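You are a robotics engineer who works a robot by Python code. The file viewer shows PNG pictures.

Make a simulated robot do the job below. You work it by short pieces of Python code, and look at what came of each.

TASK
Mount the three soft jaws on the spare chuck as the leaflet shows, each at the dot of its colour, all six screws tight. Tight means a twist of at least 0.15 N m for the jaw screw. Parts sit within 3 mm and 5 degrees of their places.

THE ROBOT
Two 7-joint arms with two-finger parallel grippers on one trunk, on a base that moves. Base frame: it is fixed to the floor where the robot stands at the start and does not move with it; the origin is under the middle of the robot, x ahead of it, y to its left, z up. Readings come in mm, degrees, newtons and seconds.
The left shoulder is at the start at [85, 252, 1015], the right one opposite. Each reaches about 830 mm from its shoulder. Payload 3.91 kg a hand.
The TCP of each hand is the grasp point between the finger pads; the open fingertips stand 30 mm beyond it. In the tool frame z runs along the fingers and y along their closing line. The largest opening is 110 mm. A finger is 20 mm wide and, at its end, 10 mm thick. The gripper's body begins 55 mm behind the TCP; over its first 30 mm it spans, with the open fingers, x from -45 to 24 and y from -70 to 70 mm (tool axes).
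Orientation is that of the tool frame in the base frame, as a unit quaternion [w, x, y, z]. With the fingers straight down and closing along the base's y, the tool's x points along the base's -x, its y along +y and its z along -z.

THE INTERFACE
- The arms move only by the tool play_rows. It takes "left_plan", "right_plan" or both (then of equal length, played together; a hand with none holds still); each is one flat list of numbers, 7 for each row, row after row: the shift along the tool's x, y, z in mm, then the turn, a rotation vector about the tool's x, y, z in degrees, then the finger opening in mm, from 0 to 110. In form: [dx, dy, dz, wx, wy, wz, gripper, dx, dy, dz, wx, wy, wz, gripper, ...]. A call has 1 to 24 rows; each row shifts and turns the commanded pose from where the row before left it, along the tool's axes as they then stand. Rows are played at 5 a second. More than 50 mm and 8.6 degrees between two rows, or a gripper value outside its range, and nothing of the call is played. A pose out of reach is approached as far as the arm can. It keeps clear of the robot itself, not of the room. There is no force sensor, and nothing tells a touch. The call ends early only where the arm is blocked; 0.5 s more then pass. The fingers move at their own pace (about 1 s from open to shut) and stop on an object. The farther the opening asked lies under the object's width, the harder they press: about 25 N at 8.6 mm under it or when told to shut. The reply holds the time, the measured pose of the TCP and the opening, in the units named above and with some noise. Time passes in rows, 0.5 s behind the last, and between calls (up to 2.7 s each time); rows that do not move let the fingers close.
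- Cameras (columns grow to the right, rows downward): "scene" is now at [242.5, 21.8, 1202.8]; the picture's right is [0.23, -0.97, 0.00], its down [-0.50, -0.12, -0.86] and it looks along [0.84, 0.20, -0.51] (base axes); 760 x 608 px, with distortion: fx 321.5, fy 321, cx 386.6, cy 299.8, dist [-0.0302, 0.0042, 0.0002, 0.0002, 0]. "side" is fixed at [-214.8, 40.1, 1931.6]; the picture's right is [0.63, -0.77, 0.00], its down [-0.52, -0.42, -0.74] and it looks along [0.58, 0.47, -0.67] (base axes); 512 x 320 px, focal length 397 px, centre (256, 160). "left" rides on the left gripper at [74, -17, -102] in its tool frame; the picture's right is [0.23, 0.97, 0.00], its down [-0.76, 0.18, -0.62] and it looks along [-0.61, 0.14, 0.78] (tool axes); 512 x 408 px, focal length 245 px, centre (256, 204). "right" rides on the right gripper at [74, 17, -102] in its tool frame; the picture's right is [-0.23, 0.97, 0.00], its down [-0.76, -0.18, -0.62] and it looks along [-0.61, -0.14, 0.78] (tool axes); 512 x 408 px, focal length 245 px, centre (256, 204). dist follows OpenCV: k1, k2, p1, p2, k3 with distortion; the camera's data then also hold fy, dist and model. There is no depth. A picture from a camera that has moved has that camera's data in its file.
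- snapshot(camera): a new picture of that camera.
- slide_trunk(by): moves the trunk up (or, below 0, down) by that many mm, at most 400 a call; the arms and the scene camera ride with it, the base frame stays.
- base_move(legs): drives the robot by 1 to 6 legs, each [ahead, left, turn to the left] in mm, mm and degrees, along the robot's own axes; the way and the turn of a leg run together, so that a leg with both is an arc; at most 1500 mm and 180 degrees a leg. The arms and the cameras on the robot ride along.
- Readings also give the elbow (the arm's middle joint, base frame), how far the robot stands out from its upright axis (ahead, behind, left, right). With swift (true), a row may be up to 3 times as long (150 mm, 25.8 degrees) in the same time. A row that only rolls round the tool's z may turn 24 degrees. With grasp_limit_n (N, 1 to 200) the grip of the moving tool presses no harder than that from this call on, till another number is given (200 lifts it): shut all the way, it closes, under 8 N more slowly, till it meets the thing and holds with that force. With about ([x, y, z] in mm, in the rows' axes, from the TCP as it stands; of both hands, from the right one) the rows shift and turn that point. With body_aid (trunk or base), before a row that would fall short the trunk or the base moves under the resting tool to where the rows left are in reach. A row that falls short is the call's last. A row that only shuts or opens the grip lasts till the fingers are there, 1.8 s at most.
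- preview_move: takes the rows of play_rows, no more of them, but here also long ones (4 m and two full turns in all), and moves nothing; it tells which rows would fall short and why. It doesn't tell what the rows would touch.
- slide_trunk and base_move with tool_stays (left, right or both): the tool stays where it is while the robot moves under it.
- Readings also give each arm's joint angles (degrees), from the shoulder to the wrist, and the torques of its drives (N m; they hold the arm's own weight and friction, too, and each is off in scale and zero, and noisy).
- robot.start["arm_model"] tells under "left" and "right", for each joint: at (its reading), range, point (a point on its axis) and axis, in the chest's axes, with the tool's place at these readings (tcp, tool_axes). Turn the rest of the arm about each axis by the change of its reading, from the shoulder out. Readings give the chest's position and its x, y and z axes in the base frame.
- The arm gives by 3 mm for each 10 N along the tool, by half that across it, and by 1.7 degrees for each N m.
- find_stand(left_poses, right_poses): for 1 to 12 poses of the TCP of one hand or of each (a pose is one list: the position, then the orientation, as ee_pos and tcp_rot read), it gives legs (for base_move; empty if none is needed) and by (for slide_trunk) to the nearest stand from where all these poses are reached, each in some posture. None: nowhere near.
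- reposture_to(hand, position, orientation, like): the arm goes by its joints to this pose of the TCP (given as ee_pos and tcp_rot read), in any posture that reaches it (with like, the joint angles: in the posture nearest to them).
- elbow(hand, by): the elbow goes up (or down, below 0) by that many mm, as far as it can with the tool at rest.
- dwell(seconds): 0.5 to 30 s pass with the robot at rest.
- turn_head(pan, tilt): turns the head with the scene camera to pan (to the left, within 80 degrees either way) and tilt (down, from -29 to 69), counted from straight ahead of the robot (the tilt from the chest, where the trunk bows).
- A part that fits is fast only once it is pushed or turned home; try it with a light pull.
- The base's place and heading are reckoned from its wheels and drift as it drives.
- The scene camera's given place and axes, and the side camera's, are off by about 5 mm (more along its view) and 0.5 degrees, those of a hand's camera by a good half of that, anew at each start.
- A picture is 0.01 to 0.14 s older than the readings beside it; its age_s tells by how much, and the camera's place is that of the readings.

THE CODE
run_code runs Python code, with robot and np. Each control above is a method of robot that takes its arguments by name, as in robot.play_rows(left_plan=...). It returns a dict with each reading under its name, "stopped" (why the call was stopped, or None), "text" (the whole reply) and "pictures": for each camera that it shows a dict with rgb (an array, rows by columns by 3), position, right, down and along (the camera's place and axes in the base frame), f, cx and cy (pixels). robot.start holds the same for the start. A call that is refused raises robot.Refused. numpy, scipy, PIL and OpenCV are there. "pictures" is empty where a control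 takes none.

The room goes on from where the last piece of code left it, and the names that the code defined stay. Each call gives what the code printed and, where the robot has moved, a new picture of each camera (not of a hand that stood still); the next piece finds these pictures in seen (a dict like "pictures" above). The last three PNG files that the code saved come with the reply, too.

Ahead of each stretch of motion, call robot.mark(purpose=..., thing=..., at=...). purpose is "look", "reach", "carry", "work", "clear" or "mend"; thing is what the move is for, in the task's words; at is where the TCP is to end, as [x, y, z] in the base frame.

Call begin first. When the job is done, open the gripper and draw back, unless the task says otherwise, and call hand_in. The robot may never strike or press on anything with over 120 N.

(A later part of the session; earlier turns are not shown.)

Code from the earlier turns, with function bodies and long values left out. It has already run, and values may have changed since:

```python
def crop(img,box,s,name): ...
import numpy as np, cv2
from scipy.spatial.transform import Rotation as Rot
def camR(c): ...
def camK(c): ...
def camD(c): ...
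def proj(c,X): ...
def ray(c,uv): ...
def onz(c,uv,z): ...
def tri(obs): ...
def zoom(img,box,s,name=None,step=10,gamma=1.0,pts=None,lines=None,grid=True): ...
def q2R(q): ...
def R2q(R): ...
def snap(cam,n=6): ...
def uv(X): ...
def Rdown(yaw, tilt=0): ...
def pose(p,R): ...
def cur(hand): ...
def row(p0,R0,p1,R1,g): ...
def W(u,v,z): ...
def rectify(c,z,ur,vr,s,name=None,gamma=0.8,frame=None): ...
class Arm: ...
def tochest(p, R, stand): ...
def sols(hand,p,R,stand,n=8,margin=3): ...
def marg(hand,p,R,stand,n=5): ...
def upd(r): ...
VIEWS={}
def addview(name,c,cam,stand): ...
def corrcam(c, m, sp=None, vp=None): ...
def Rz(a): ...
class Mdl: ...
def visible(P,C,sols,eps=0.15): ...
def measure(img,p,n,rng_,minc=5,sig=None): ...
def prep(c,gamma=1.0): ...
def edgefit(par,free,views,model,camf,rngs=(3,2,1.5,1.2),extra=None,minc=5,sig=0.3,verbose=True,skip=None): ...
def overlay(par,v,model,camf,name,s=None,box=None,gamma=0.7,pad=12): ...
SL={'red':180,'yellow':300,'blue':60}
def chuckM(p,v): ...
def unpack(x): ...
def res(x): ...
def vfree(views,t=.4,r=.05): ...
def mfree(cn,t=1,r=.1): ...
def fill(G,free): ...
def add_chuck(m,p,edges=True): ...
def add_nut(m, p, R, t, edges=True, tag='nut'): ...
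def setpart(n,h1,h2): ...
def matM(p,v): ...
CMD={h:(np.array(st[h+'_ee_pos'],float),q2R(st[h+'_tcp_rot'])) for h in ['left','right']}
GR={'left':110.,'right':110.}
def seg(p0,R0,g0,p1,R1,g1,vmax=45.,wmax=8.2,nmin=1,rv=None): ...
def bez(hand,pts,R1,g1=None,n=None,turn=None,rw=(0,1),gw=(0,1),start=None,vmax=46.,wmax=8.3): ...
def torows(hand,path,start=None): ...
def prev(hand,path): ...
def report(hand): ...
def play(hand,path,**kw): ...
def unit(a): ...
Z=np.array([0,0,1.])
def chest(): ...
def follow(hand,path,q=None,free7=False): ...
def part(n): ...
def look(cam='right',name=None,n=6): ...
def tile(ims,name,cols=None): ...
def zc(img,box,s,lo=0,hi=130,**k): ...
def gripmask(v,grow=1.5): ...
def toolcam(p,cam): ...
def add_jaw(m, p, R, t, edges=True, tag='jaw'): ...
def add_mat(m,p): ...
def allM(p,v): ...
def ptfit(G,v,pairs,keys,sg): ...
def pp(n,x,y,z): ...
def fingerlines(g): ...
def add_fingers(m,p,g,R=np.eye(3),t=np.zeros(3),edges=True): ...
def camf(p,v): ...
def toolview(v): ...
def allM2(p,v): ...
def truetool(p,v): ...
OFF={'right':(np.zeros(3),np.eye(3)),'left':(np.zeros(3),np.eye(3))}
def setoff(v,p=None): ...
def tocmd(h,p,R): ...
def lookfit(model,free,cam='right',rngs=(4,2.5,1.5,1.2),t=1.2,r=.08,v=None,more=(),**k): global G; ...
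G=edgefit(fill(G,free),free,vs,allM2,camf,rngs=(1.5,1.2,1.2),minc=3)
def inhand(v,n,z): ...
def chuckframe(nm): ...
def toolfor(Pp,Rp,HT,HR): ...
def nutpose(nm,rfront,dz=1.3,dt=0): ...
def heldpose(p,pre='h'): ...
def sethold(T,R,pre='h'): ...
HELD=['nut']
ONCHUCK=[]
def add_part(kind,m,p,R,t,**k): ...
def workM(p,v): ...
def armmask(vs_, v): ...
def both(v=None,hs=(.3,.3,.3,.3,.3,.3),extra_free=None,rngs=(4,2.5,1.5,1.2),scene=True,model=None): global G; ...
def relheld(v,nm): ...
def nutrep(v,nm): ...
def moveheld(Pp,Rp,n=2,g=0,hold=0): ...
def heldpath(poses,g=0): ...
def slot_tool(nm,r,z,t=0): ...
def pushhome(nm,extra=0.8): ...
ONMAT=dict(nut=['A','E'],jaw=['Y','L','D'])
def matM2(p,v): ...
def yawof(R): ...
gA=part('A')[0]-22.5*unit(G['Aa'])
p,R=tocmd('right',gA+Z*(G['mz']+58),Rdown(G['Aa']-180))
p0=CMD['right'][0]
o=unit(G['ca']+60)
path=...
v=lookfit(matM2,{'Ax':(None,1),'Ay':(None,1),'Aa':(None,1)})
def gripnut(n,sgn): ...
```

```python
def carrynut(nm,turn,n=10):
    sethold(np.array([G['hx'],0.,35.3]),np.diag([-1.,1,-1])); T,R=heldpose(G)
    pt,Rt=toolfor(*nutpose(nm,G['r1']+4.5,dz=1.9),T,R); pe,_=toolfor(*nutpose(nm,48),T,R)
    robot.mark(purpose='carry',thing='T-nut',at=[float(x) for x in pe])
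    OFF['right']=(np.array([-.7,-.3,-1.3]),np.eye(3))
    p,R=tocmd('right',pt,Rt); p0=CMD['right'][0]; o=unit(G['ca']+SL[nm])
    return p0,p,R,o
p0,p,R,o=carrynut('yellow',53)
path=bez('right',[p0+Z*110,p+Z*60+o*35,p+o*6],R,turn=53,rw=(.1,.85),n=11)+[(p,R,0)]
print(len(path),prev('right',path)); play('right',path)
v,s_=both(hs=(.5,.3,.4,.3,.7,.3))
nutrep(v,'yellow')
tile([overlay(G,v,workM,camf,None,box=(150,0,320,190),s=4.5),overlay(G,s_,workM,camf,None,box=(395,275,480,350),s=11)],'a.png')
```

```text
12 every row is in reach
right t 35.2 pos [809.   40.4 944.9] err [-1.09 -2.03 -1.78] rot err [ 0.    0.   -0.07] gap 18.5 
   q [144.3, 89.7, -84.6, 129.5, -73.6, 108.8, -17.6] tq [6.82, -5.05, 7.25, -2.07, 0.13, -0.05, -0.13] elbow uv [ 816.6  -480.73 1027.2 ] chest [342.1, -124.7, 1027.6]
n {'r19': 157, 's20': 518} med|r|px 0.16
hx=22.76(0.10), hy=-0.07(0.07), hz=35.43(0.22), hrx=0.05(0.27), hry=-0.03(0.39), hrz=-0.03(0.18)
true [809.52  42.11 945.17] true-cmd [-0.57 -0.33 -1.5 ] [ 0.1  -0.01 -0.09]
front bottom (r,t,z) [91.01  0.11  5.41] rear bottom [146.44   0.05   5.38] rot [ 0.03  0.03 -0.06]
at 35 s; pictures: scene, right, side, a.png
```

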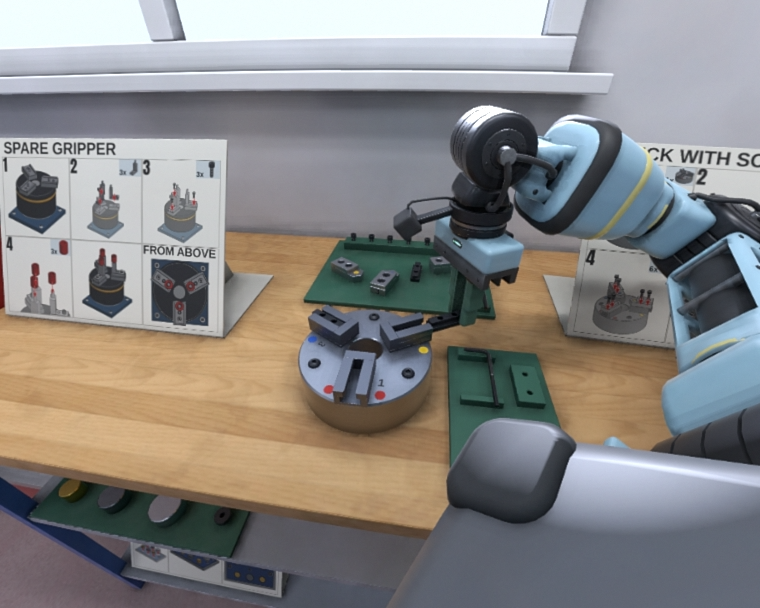

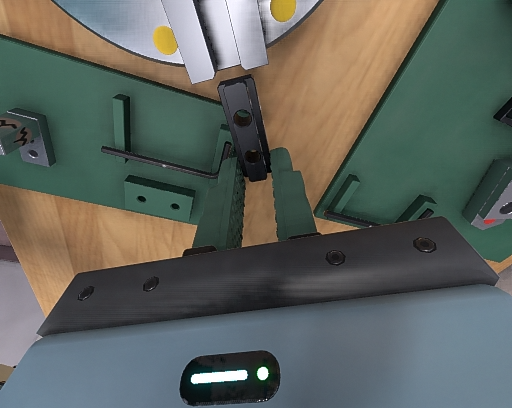

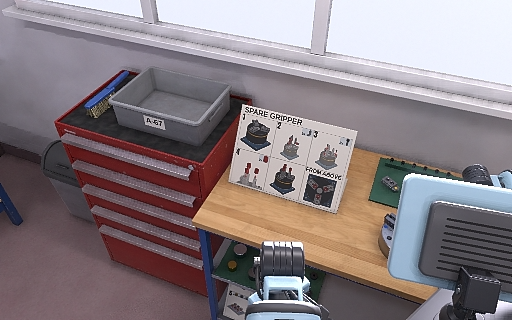

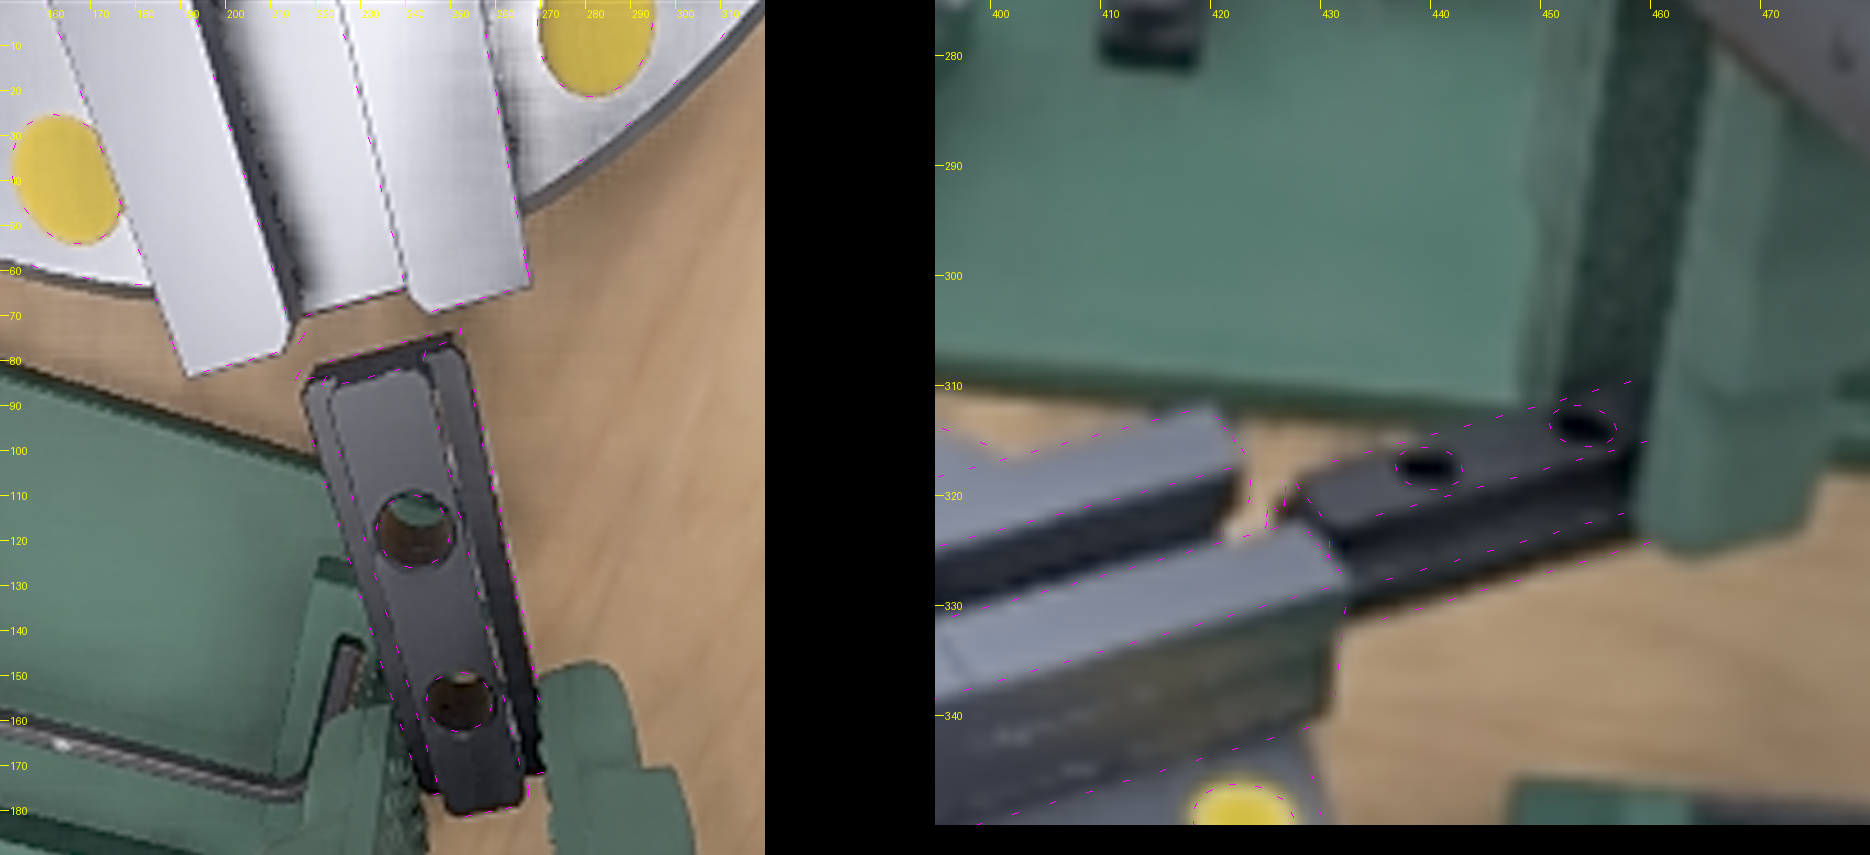

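```python
def slidein(nm):
    T,R=heldpose(G); pe,_=toolfor(*nutpose(nm,48),T,R)
    robot.mark(purpose='work',thing='T-nut into the %s slot'%nm,at=[float(x) for x in pe])
    play('right',heldpath([nutpose(nm,G['r1']+d,dz=1.8) for d in (2,0,-2,-4.5)]))
    v,s_=both(hs=(.5,.2,.3,.3,.5,.3),rngs=(3,2,1.5,1.2),scene=False); nutrep(v,nm)
    P_,Rr=relheld(v,nm)
    if P_[0]-G['na']<G['r1']-3.3:
        play('right',heldpath([nutpose(nm,r_,dz=1.6) for r_ in (77,71,64,57,51.5,48)]))
        v,s_=both(hs=(.5,.2,.3,.3,.5,.3),rngs=(3,2,1.5,1.2),scene=False); nutrep(v,nm)
    overlay(G,v,workM,camf,'a.png',box=(170,20,330,190),s=5)
slidein('yellow')
```

```text
right t 36.3 pos [803.2  48.2 945.5] err [-0.12 -0.76 -1.4 ] rot err [ 0.09  0.11 -0.13] gap 18.5 
   q [143.9, 88.1, -84.5, 129.4, -73.4, 108.2, -16.1] tq [6.15, -5.21, 7.29, -2.64, -0.1, -0.1, -0.1] elbow uv [ 820.4  -471.11 1031.5 ] chest [342.1, -124.8, 1027.6]
n {'r21': 165} med|r|px 0.16
hx=22.73(0.13), hy=-0.08(0.07), hz=35.45(0.24), hrx=0.16(0.27), hry=0.03(0.38), hrz=0.00(0.20)
true [802.96  48.8  945.25] true-cmd [-0.36 -0.16 -1.65] [ 0.11  0.12 -0.08]
front bottom (r,t,z) [81.61  0.22  5.56] rear bottom [137.04   0.19   5.41] rot [-0.19  0.16 -0.03]
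right t 37.8 pos [778.5  71.  944.2] err [-0.45 -1.25 -2.68] rot err [ 0.17  0.32 -0.16] gap 18.5 
   q [142.6, 82.2, -84.2, 129.2, -72.9, 106.2, -10.5] tq [7.86, -3.29, 7.43, -1.95, -0.02, -0.07, -0.03] elbow uv [ 834.17 -439.63 1041.4 ] chest [342.1, -124.7, 1027.6]
n {'r22': 189} med|r|px 0.20
hx=22.71(0.13), hy=0.19(0.10), hz=35.53(0.25), hrx=0.31(0.29), hry=-0.01(0.39), hrz=0.23(0.22)
true [778.09  72.15 945.25] true-cmd [-0.85 -0.1  -1.64] [ 0.17  0.31 -0.14]
front bottom (r,t,z) [47.53  0.07  5.47] rear bottom [102.96  -0.21   5.34] rot [-0.24  0.14 -0.29]
at 38 s; pictures: scene, right, side, a.png
```

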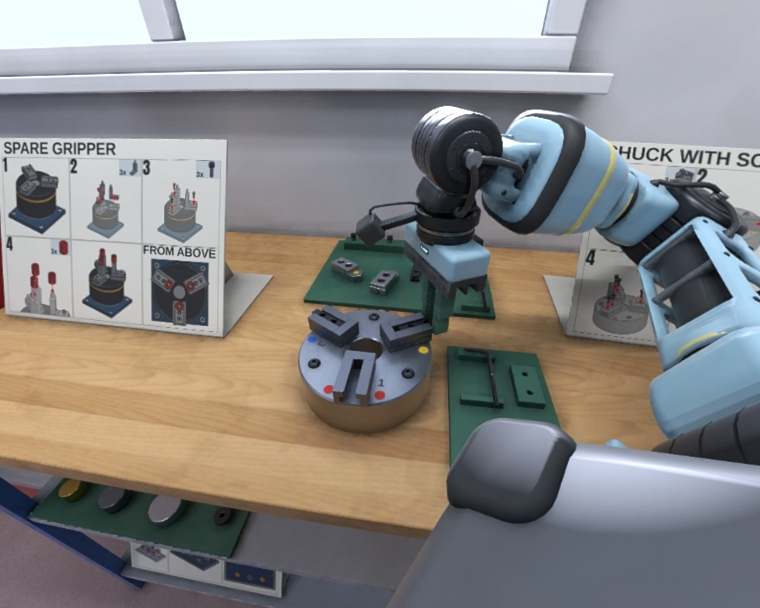

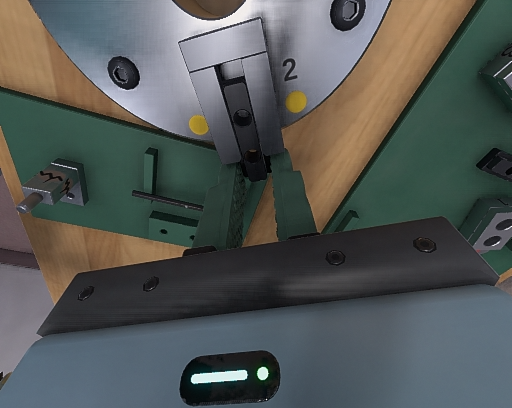

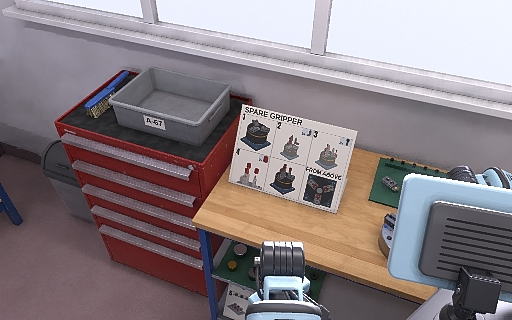

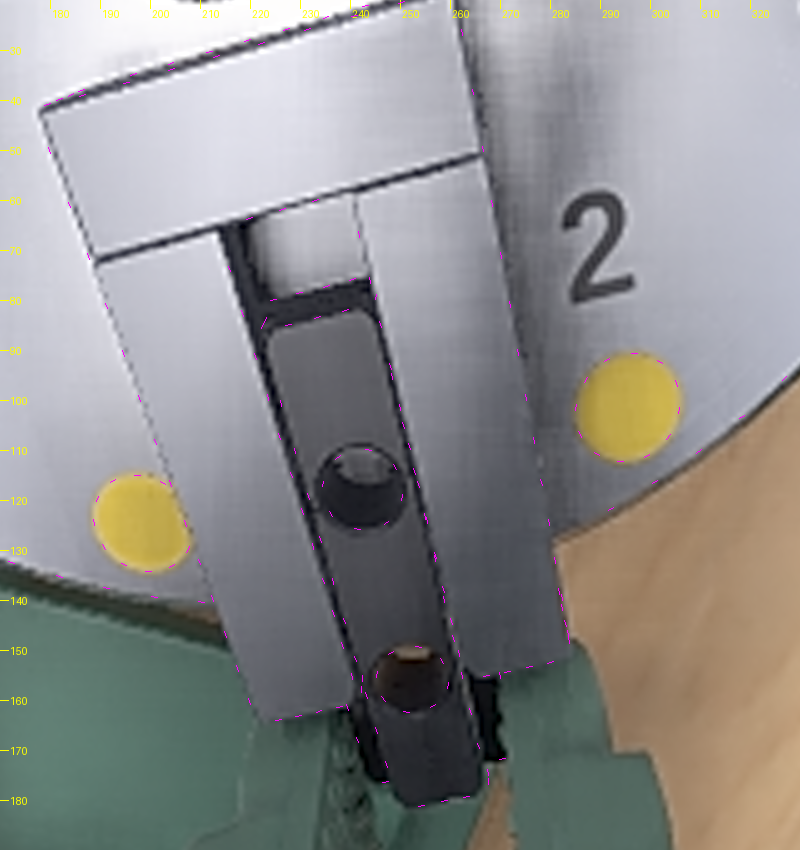

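```python
pushhome('yellow',1.0)
```

```text
right t 40.9 pos [782.   68.3 942.1] err [-0.3  -1.13 -2.91] rot err [ 0.16 -0.3  -0.22] gap 3.1 
   q [141.8, 82.8, -83.4, 129.6, -73.5, 106.8, -11.0] tq [7.34, -4.32, 7.14, -1.95, 0.01, -0.07, -0.02] elbow uv [ 832.01 -442.33 1038.9 ] chest [342.2, -124.8, 1027.6]
n {'r23': 153} med|r|px 0.18
nyr=65.89(0.21), nyt=-0.55(0.10), nyz=4.89(0.46), nya=0.10(0.27)
true [781.83  68.54 943.46] true-cmd [-0.47 -0.89 -1.55] [ 0.13 -0.26 -0.13]
tcp in slot frame [103.22  -0.3   39.09] nut front 38.193686919858926 slot end 37.96455401761927
at 41 s; pictures: scene, right, side, a.png
```

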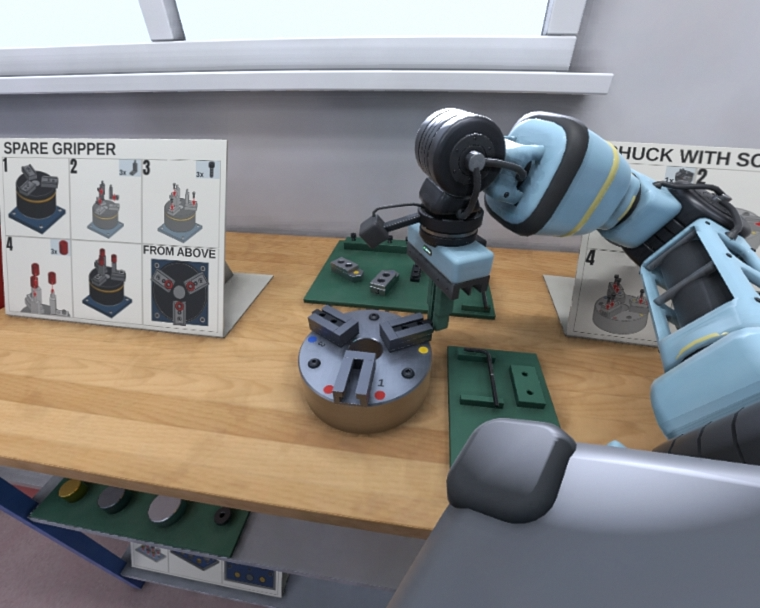

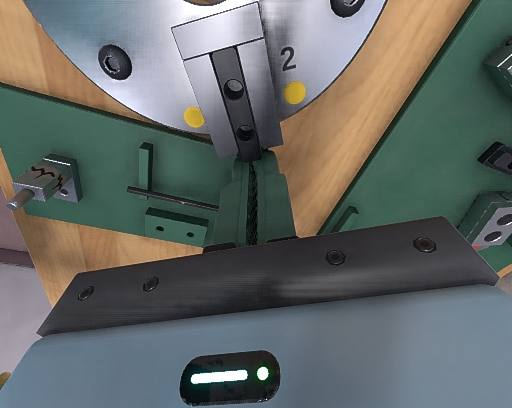

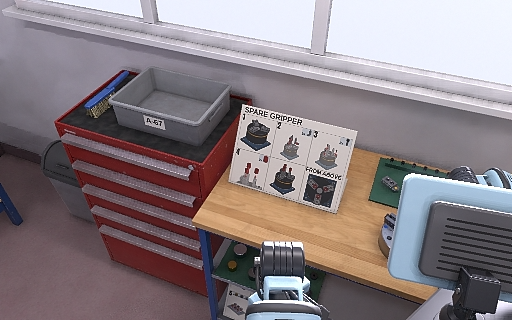

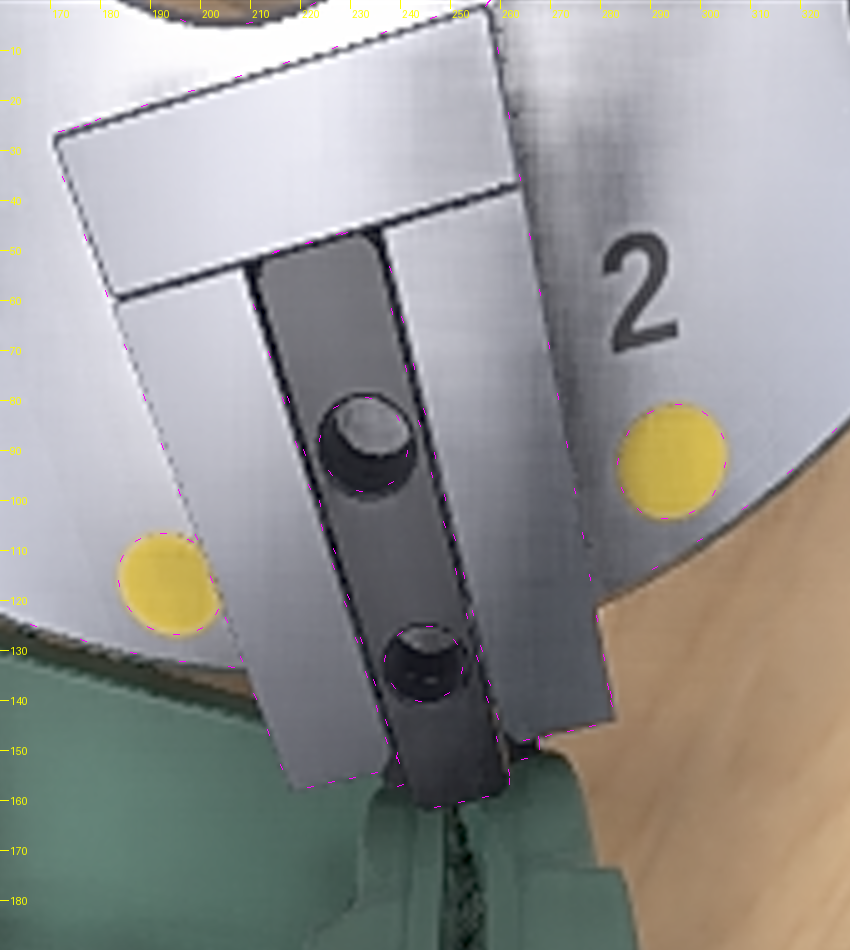

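```python
gE=part('E')[0]-22.7*unit(G['Ea'])
robot.mark(purpose='reach',thing='T-nut',at=[float(x) for x in gE+Z*895])
OFF['right']=(np.array([-.5,0,-1.6]),np.eye(3))
p,R=tocmd('right',gE+Z*(G['mz']+60),Rdown(G['Ea']-180)); p0=CMD['right'][0]; o=unit(G['ca']+300)
path=[(p0+o*5+Z*3,CMD['right'][1],3),(p0+o*12+Z*16,CMD['right'][1],6)]
path+=bez('right',[p0+o*25+Z*55,p+Z*70,p],R,26,turn=G['Ea']-180-yawof(CMD['right'][1]),rw=(0,.95),start=path[-1],wmax=8.5)
print(len(path),prev('right',path)); print([ (q.round(0),round(e,1)) for q,e,_ in follow('right',path)[-1:]])
play('right',path)
v=lookfit(matM2,{'Ex':(None,1),'Ey':(None,1),'Ea':(None,1)})
overlay(G,v,matM2,camf,'a.png',box=(100,0,420,240),gamma=.6)
```

```text
18 every row is in reach
[(array([138.,  75., -90.,  88., -87., 103.,  76.]), np.float64(0.0))]
right t 45.1 pos [957.5 158.4 920.1] err [-0.6  -0.78 -1.03] rot err [-0.13  0.1  -0.24] gap 26.3 
   q [136.2, 74.8, -88.4, 87.8, -87.4, 103.0, 75.9] tq [11.74, -2.77, 8.02, -0.62, -0.07, -0.08, -0.11] elbow uv [ 843.94 -399.14 1040.6 ] chest [342.1, -125.1, 1027.4]
n {'r24': 365} med|r|px 0.23
Ex=979.85(0.10), Ey=164.32(0.09), Ea=12.45(0.25), _r24_0=-1.29(0.13), _r24_1=-1.13(0.19), _r24_2=-0.10(0.08), _r24_3=-0.00(0.06), _r24_4=0.04(0.03), _r24_5=-0.02(0.03)
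true [958.47 158.89 920.14] true-cmd [ 0.37 -0.29 -1.  ] [-0.18 -0.03 -0.19]
at 45 s; pictures: scene, right, side, a.png
```

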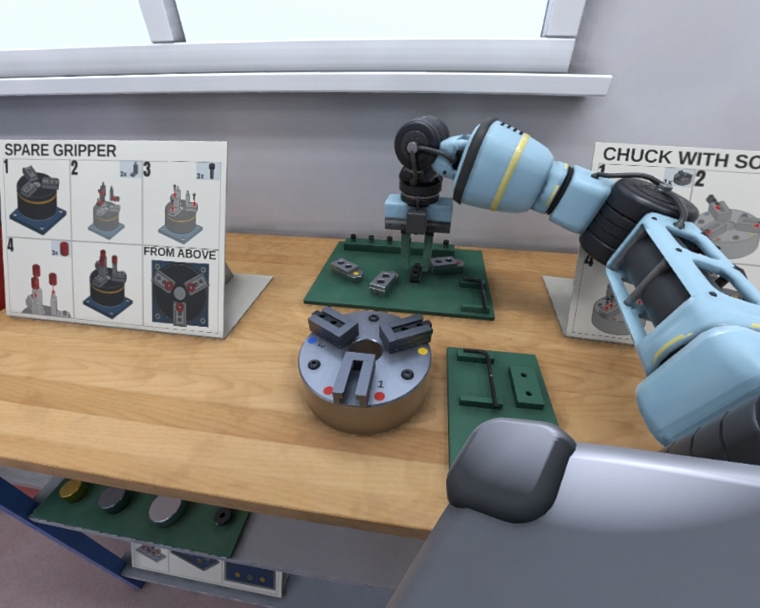

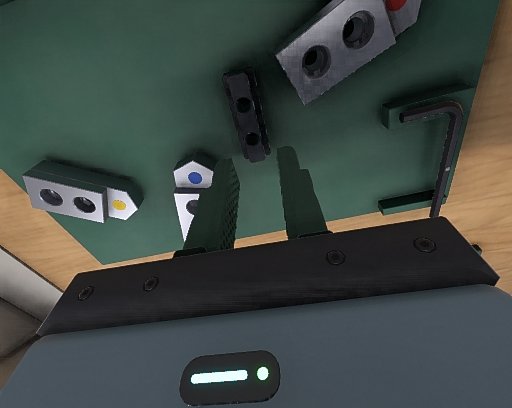

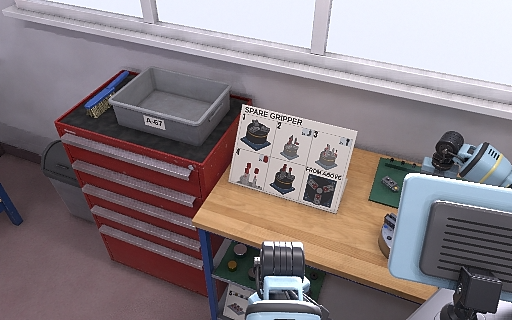

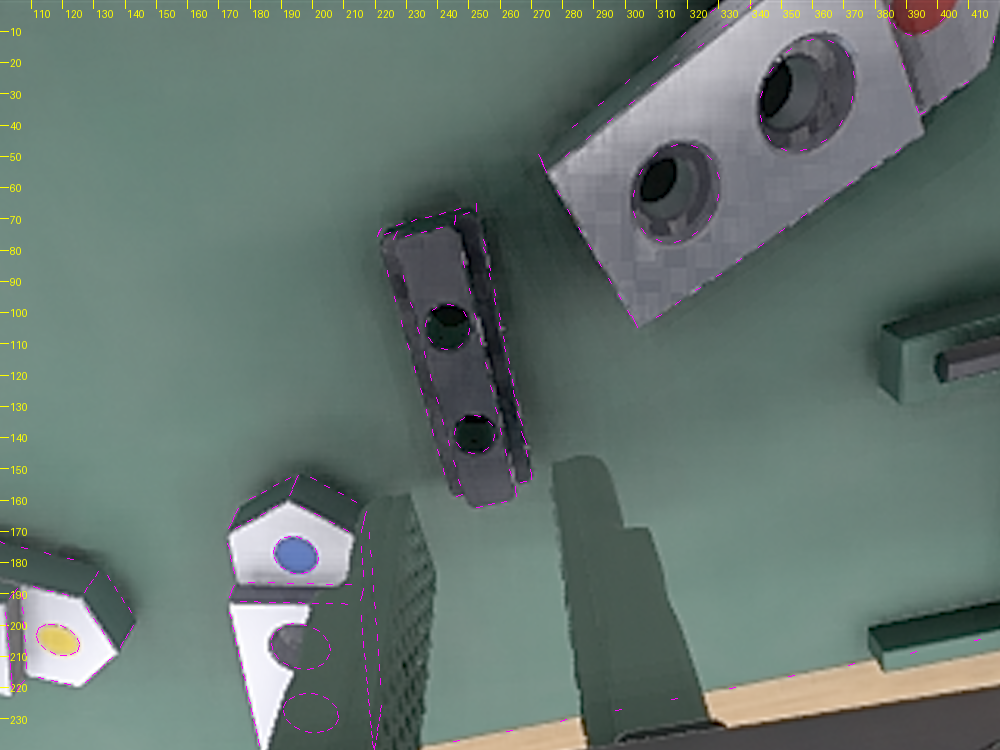

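```python
G['Ea']=12.8
gripnut('E',-1)
p0,p,R,o=carrynut('red',3)
side=unit(G['ca']+90)
path=bez('right',[p0+Z*125,(p0+p)/2+Z*90+side*25,p+Z*85+o*45+side*10,p+o*6],R,turn=3,rw=(.1,.85),n=13)+[(p,R,0)]
print(len(path),prev('right',path)); 
for (q,e,el),w in zip(follow('right',path),path): print(uv(w[0])[0].round(0),q.round(0),round(e,1),el.round(0))
```

```text
right t 46.5 pos [956.8 159.4 894.6] err [-0.55 -0.18 -1.13] rot err [ 0.03  0.11 -0.13] gap 18.7 
   q [133.3, 75.8, -89.0, 89.1, -87.8, 99.0, 76.1] tq [11.66, -2.35, 8.44, -0.07, -0.01, -0.05, 0.0] elbow uv [ 845.96 -403.92 1034.1 ] chest [342.1, -125.1, 1027.4]
n {'r25': 334} med|r|px 0.24
Ex=979.98(0.09), Ey=164.28(0.08), Ea=12.56(0.28), _r25_0=-0.39(0.11), _r25_1=-2.17(0.16), _r25_2=-0.12(0.06), _r25_3=-0.04(0.06), _r25_4=0.03(0.03), _r25_5=-0.02(0.03)
true [957.93 159.54 894.49] true-cmd [ 0.58 -0.04 -1.23] [ 0.11  0.09 -0.08]
in hand [22.58  0.49 34.94] [[-1.   -0.01 -0.  ]
 [-0.01  1.   -0.01]
 [ 0.   -0.01 -1.  ]]
14 every row is in reach
[ 960. -120.  921.] [136.  75. -88.  88. -87. 103.  77.] 0.0 [ 844. -397. 1040.]
[ 945. -116.  948.] [139.  74. -86.  90. -86. 107.  79.] 0.0 [ 844. -393. 1047.]
[ 917. -110.  971.] [141.  73. -85.  94. -84. 110.  84.] 0.0 [ 844. -390. 1053.]
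[ 882. -102.  987.] [142.  72. -84.  99. -80. 112.  91.] 0.0 [ 844. -385. 1059.]
[841. -94. 997.] [143.  70. -83. 105. -77. 112.  99.] 0.0 [ 844. -378. 1064.]
[ 798.  -87. 1004.] [144.  68. -82. 111. -73. 112. 107.] 0.0 [ 844. -366. 1071.]
[ 754.  -80. 1008.] [145.  65. -81. 116. -69. 111. 116.] 0.0 [ 844. -351. 1079.]
[ 710.  -74. 1009.] [146.  61. -80. 120. -66. 109. 124.] 0.0 [ 843. -330. 1089.]
[ 668.  -69. 1007.] [147.  57. -80. 124. -63. 106. 132.] 0.0 [ 839. -307. 1099.]
[ 629.  -65. 1002.] [147.  52. -80. 127. -61. 103. 140.] 0.0 [ 833. -281. 1109.]
[594. -63. 992.] [148.  47. -80. 130. -61. 100. 146.] 0.0 [ 826. -256. 1116.]
[571. -63. 971.] [146.  44. -82. 133. -63.  96. 151.] 0.0 [ 821. -238. 1115.]
[573. -65. 947.] [144.  45. -84. 135. -66.  94. 151.] 0.0 [ 825. -239. 1102.]
[579. -65. 947.] [144.  46. -84. 135. -67.  95. 150.] 0.0 [ 827. -245. 1100.]
at 47 s; pictures: scene, right, side, a.png
```

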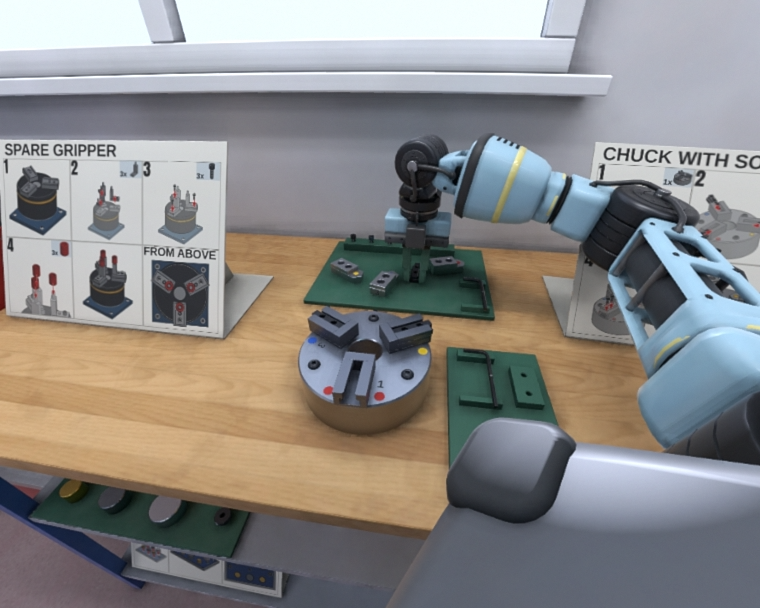

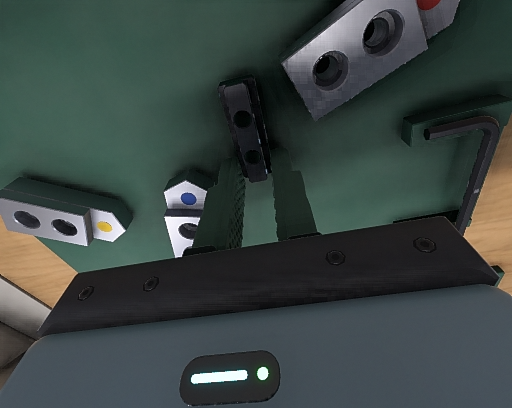

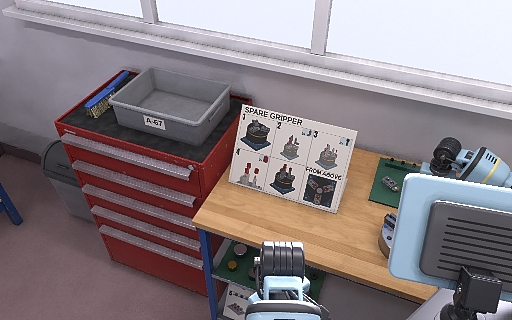

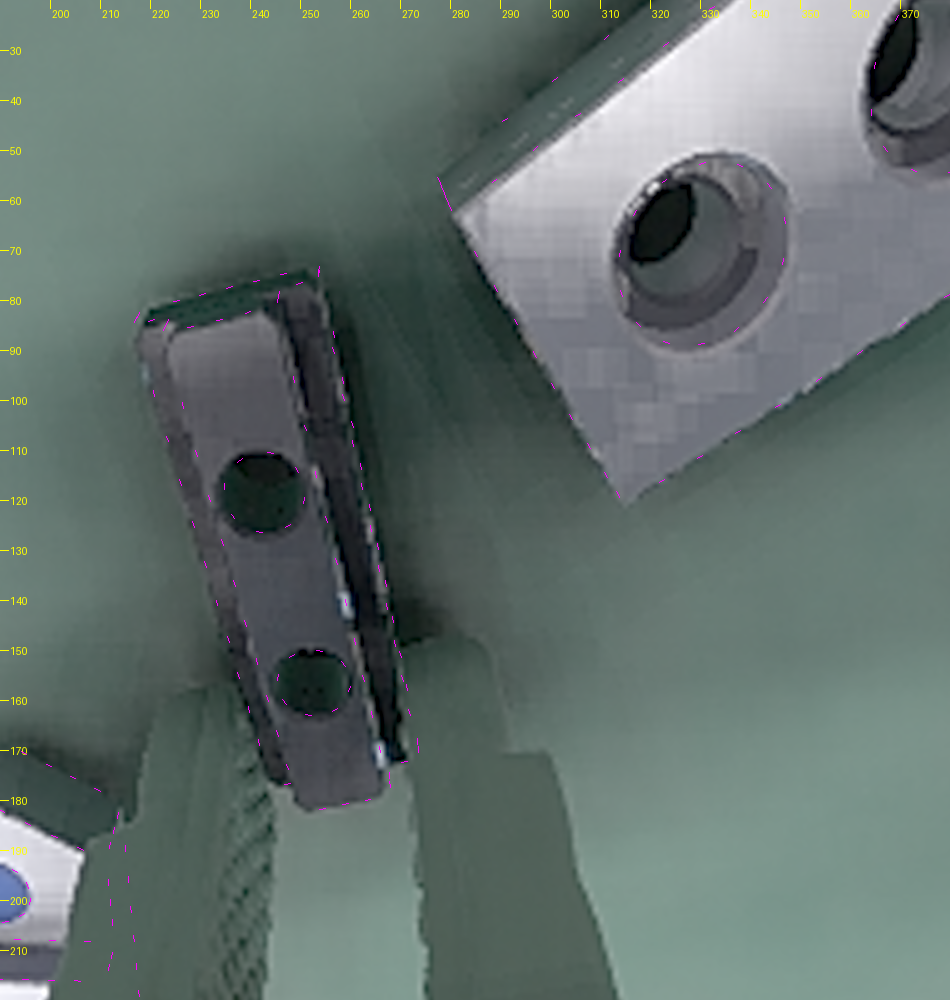

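```python
play('right',path)
v,s_=both(hs=(.5,.3,.4,.3,.7,.3),scene=False)
nutrep(v,'red')
overlay(G,v,workM,camf,'a.png',box=(150,0,320,190),s=4.5)
```

```text
right t 49.8 pos [572.9 103.2 946.1] err [-0.29  0.43 -0.58] rot err [-0.02  0.11 -0.25] gap 18.7 
   q [148.3, 46.6, -88.0, 135.2, -65.2, 91.8, 149.3] tq [12.65, -1.98, 6.96, -4.21, 0.05, 0.11, 0.0] elbow uv [ 823.4 -248.6 1115.2] chest [341.7, -122.7, 1024.2]
n {'r26': 160} med|r|px 0.16
hx=22.45(0.13), hy=0.03(0.08), hz=35.31(0.27), hrx=0.13(0.27), hry=0.07(0.45), hrz=0.15(0.19)
true [572.85 102.5  945.43] true-cmd [-0.34 -0.27 -1.25] [ 0.01  0.01 -0.27]
front bottom (r,t,z) [90.4   0.4   5.78] rear bottom [145.83  -0.01   5.71] rot [-0.14  0.07 -0.41]
at 50 s; pictures: scene, right, side, a.png
```

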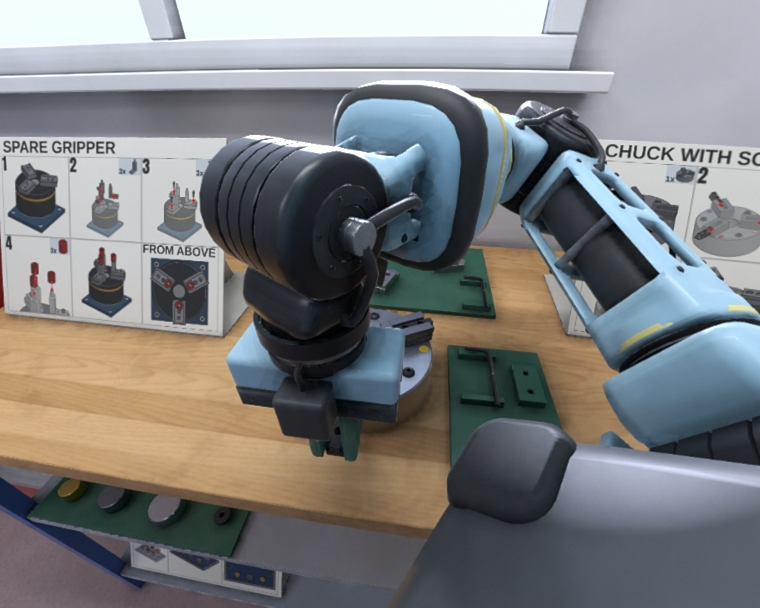

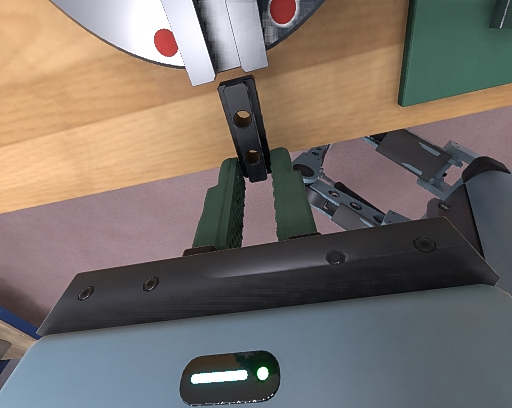

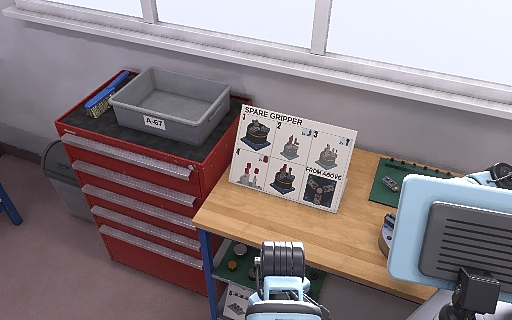

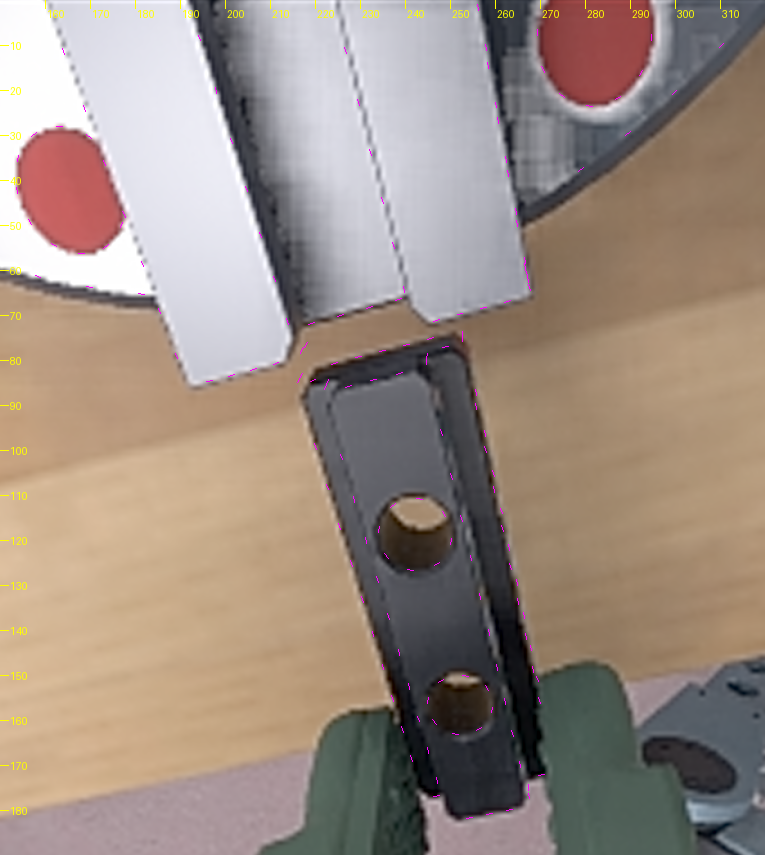

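```python
slidein('red')
```

```text
right t 50.8 pos [576.9 102.7 946.2] err [-4.75 -2.58 -0.36] rot err [-0.19  0.73 -0.09] gap 18.7 
   q [147.9, 48.0, -87.8, 134.9, -65.1, 92.0, 147.3] tq [12.3, 0.97, 5.87, -5.16, -1.7, 1.97, -0.13] elbow uv [ 828.55 -255.45 1109.3 ] chest [341.6, -126.3, 1025.3]
n {'r27': 160} med|r|px 0.15
hx=22.42(0.12), hy=-0.01(0.07), hz=35.31(0.24), hrx=0.24(0.26), hry=0.10(0.38), hrz=0.32(0.20)
true [577.07 103.17 945.9 ] true-cmd [-4.58 -2.11 -0.66] [-0.01  0.5  -0.11]
front bottom (r,t,z) [86.53  0.44  5.78] rear bottom [141.96   0.43   6.22] rot [-0.23 -0.45 -0.01]
at 51 s; pictures: scene, right, side, a.png
```

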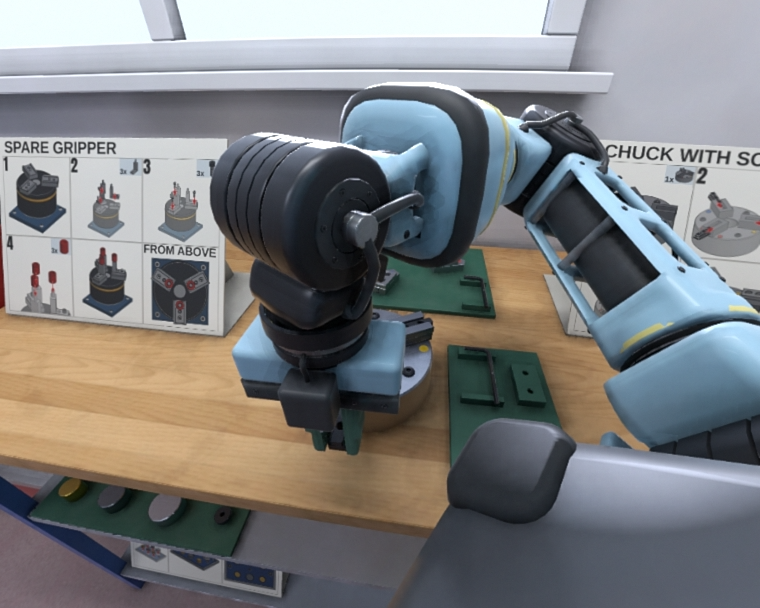

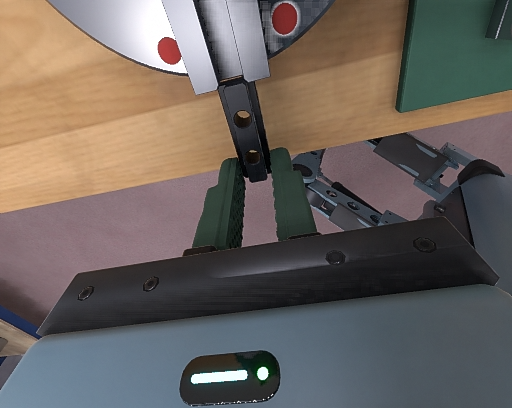

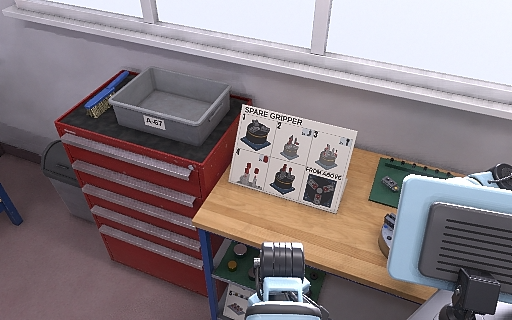

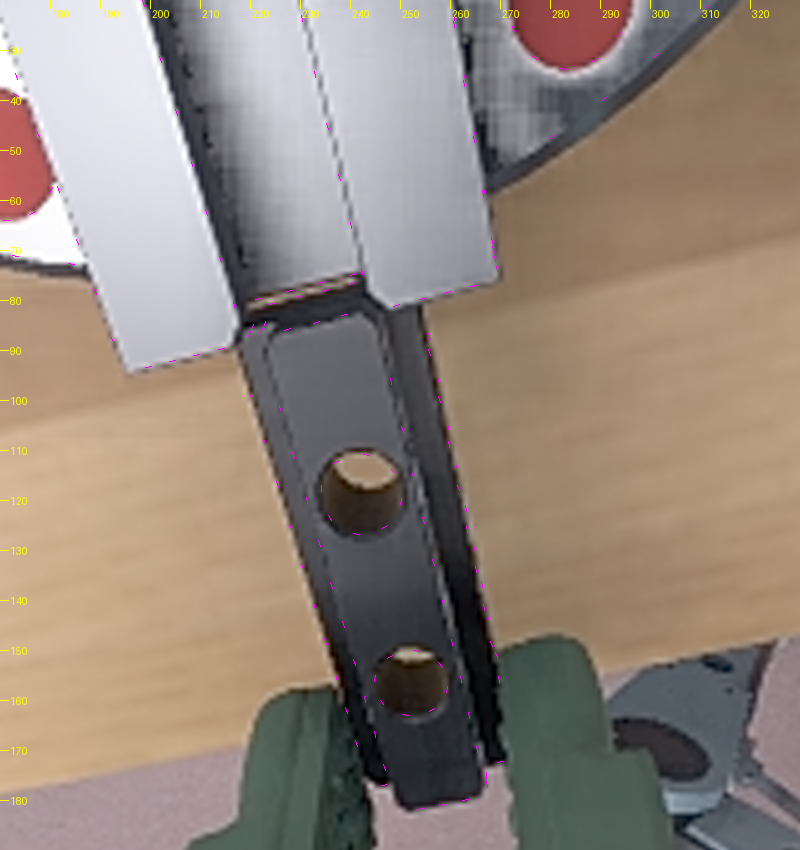

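```python
setoff('r26')
robot.mark(purpose='mend',thing='T-nut into the red slot',at=[float(x) for x in toolfor(*nutpose('red',48),*heldpose(G))[0]])
play('right',heldpath([nutpose('red',G['r1']+d,dz=1.35,dt=-.15) for d in (-1,1.3)]))
v,s_=both(hs=(.3,.2,.3,.3,.5,.3),rngs=(3,2,1.5,1.2),scene=False); nutrep(v,'red')
overlay(G,v,workM,camf,'a.png',box=(170,20,330,190),s=5)
```

```text
true [572.85 102.5  945.43] true-cmd [-0.34 -0.27 -1.25] [ 0.01  0.01 -0.27]
right t 51.5 pos [576.4 102.8 945. ] err [ 0.32 -1.02 -1.13] rot err [ 0.36  0.11 -0.26] gap 18.7 
   q [148.0, 47.2, -87.8, 135.2, -65.3, 92.1, 148.3] tq [12.34, -2.46, 6.84, -3.7, 0.03, 0.09, 0.03] elbow uv [ 825.98 -252.18 1111.7 ] chest [343.5, -123.0, 1024.7]
n {'r28': 160} med|r|px 0.15
hx=22.44(0.12), hy=-0.03(0.07), hz=35.30(0.23), hrx=0.38(0.27), hry=0.15(0.38), hrz=0.47(0.19)
true [576.28 102.73 945.53] true-cmd [ 0.2  -1.09 -0.6 ] [ 0.27  0.01 -0.35]
front bottom (r,t,z) [87.06  0.76  5.9 ] rear bottom [142.49   0.54   5.79] rot [-0.39  0.12 -0.23]
at 52 s; pictures: scene, side, a.png
```

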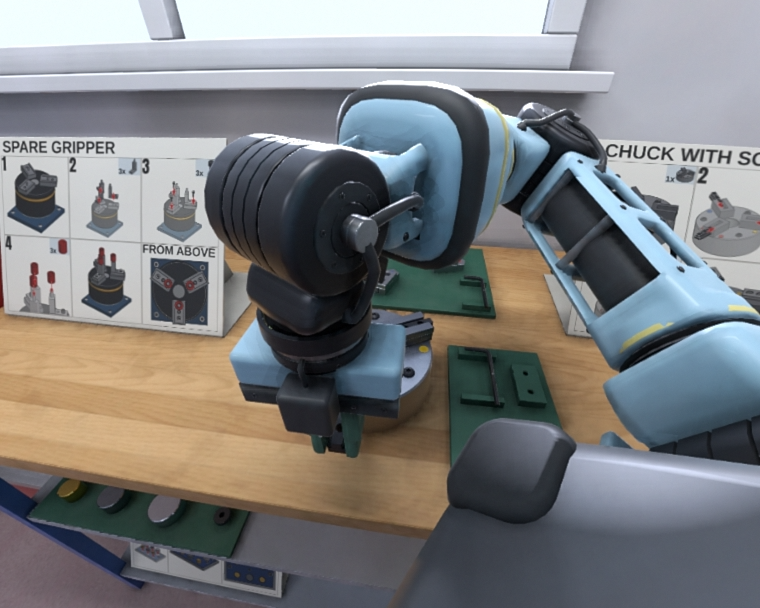

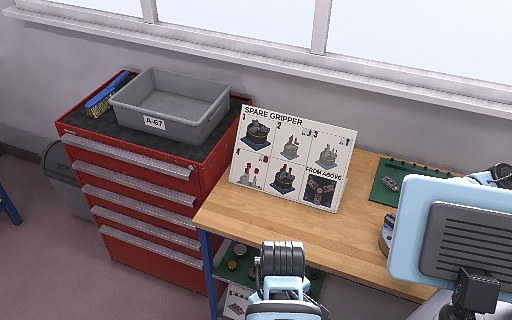

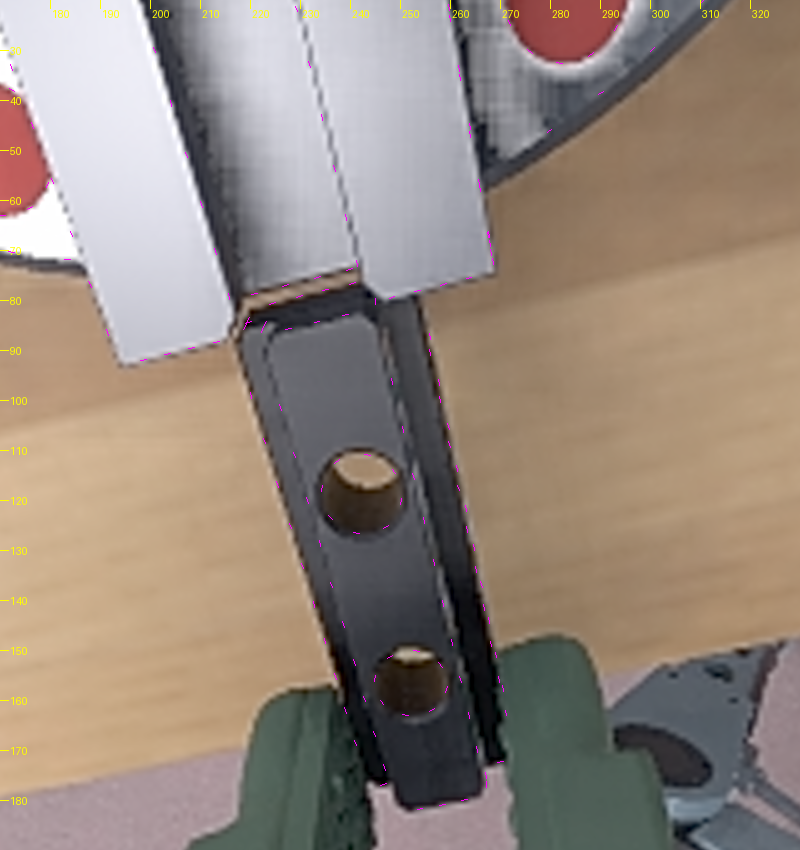

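```python
play('right',heldpath([nutpose('red',G['r1']+.9,dz=1.35,dt=-.05)]*2))
v,s_=both(hs=(.1,.1,.1,.1,.2,.1),rngs=(3,2,1.5,1.2),scene=False); nutrep(v,'red')
```

```text
right t 52.1 pos [575.8 103.7 945.2] err [-0.16 -0.97 -0.29] rot err [ 0.11 -0.11 -0.03] gap 18.7 
   q [147.9, 46.8, -87.9, 134.7, -65.2, 92.4, 147.7] tq [11.34, -1.79, 6.86, -3.33, 0.0, -0.02, -0.04] elbow uv [ 825.42 -249.51 1110.9 ] chest [343.3, -123.0, 1024.7]
n {'r29': 153} med|r|px 0.17
hx=22.44(0.06), hy=-0.04(0.05), hz=35.29(0.09), hrx=0.39(0.10), hry=0.15(0.18), hrz=0.48(0.09)
true [575.5  103.92 945.25] true-cmd [-0.46 -0.75 -0.24] [ 0.17 -0.26 -0.02]
front bottom (r,t,z) [87.43 -0.74  5.72] rear bottom [142.86  -0.44   5.5 ] rot [0.16 0.23 0.31]
at 52 s; pictures: scene, side
```

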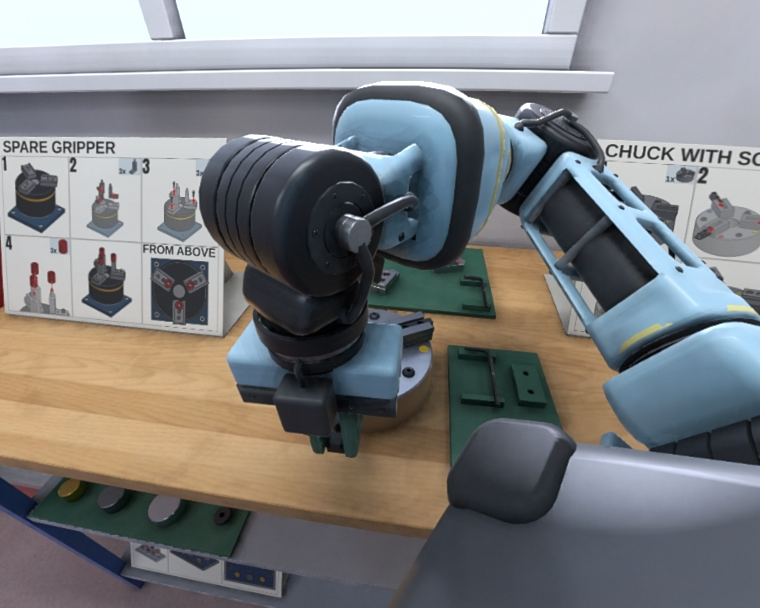

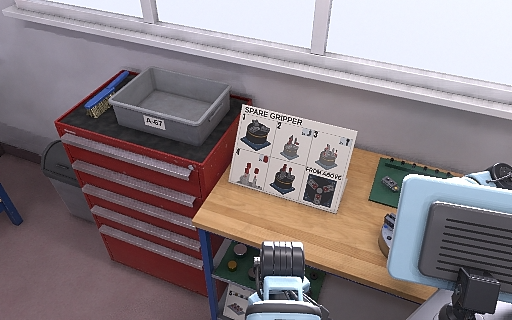

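```python
def meanoff(vs_):
    P_=[];Rr=[]
    for v in vs_:
        pt,Rt=truetool(G,v); pc_,Rc_=VIEWS[v]['cmd']; P_.append(pt-pc_); Rr.append(Rot.from_matrix(Rt@Rc_.T).as_rotvec())
    h=VIEWS[vs_[0]]['cam']; OFF[h]=(np.mean(P_,0),Rot.from_rotvec(np.mean(Rr,0)).as_matrix()); print('mean off',OFF[h][0],np.degrees(np.mean(Rr,0)))
meanoff(['r26','r28','r29','r29'])
play('right',heldpath([nutpose('red',G['r1']+d,dz=z_) for d,z_ in [(.7,1.3),(0,1.2),(-.8,1.05),(-1.8,1.0),(-3.2,1.2)]]))
v,s_=both(hs=(.3,.1,.1,.1,.3,.1),rngs=(3,2,1.5,1.2),scene=False); nutrep(v,'red')
overlay(G,v,workM,camf,'a.png',box=(170,20,330,190),s=5)
```

```text
mean off [-0.27 -0.71 -0.58] [ 0.15 -0.12 -0.17]
right t 53.4 pos [578.9 105.  945. ] err [-1.49 -0.35 -0.32] rot err [ 0.   -0.24  0.14] gap 18.7 
   q [147.7, 47.5, -87.9, 134.7, -65.4, 92.7, 147.0] tq [11.84, -2.24, 6.48, -3.16, -0.03, 0.07, 0.03] elbow uv [ 825.27 -254.89 1110.9 ] chest [343.4, -123.0, 1024.7]
n {'r30': 153} med|r|px 0.15
hx=22.44(0.09), hy=-0.07(0.05), hz=35.29(0.10), hrx=0.40(0.10), hry=0.15(0.27), hrz=0.49(0.09)
true [579.46 104.78 944.56] true-cmd [-0.93 -0.57 -0.75] [ 0.15 -0.39  0.12]
front bottom (r,t,z) [83.36 -0.54  5.06] rear bottom [138.8   -0.27   4.81] rot [0.07 0.26 0.28]
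at 53 s; pictures: scene, right, side, a.png
```

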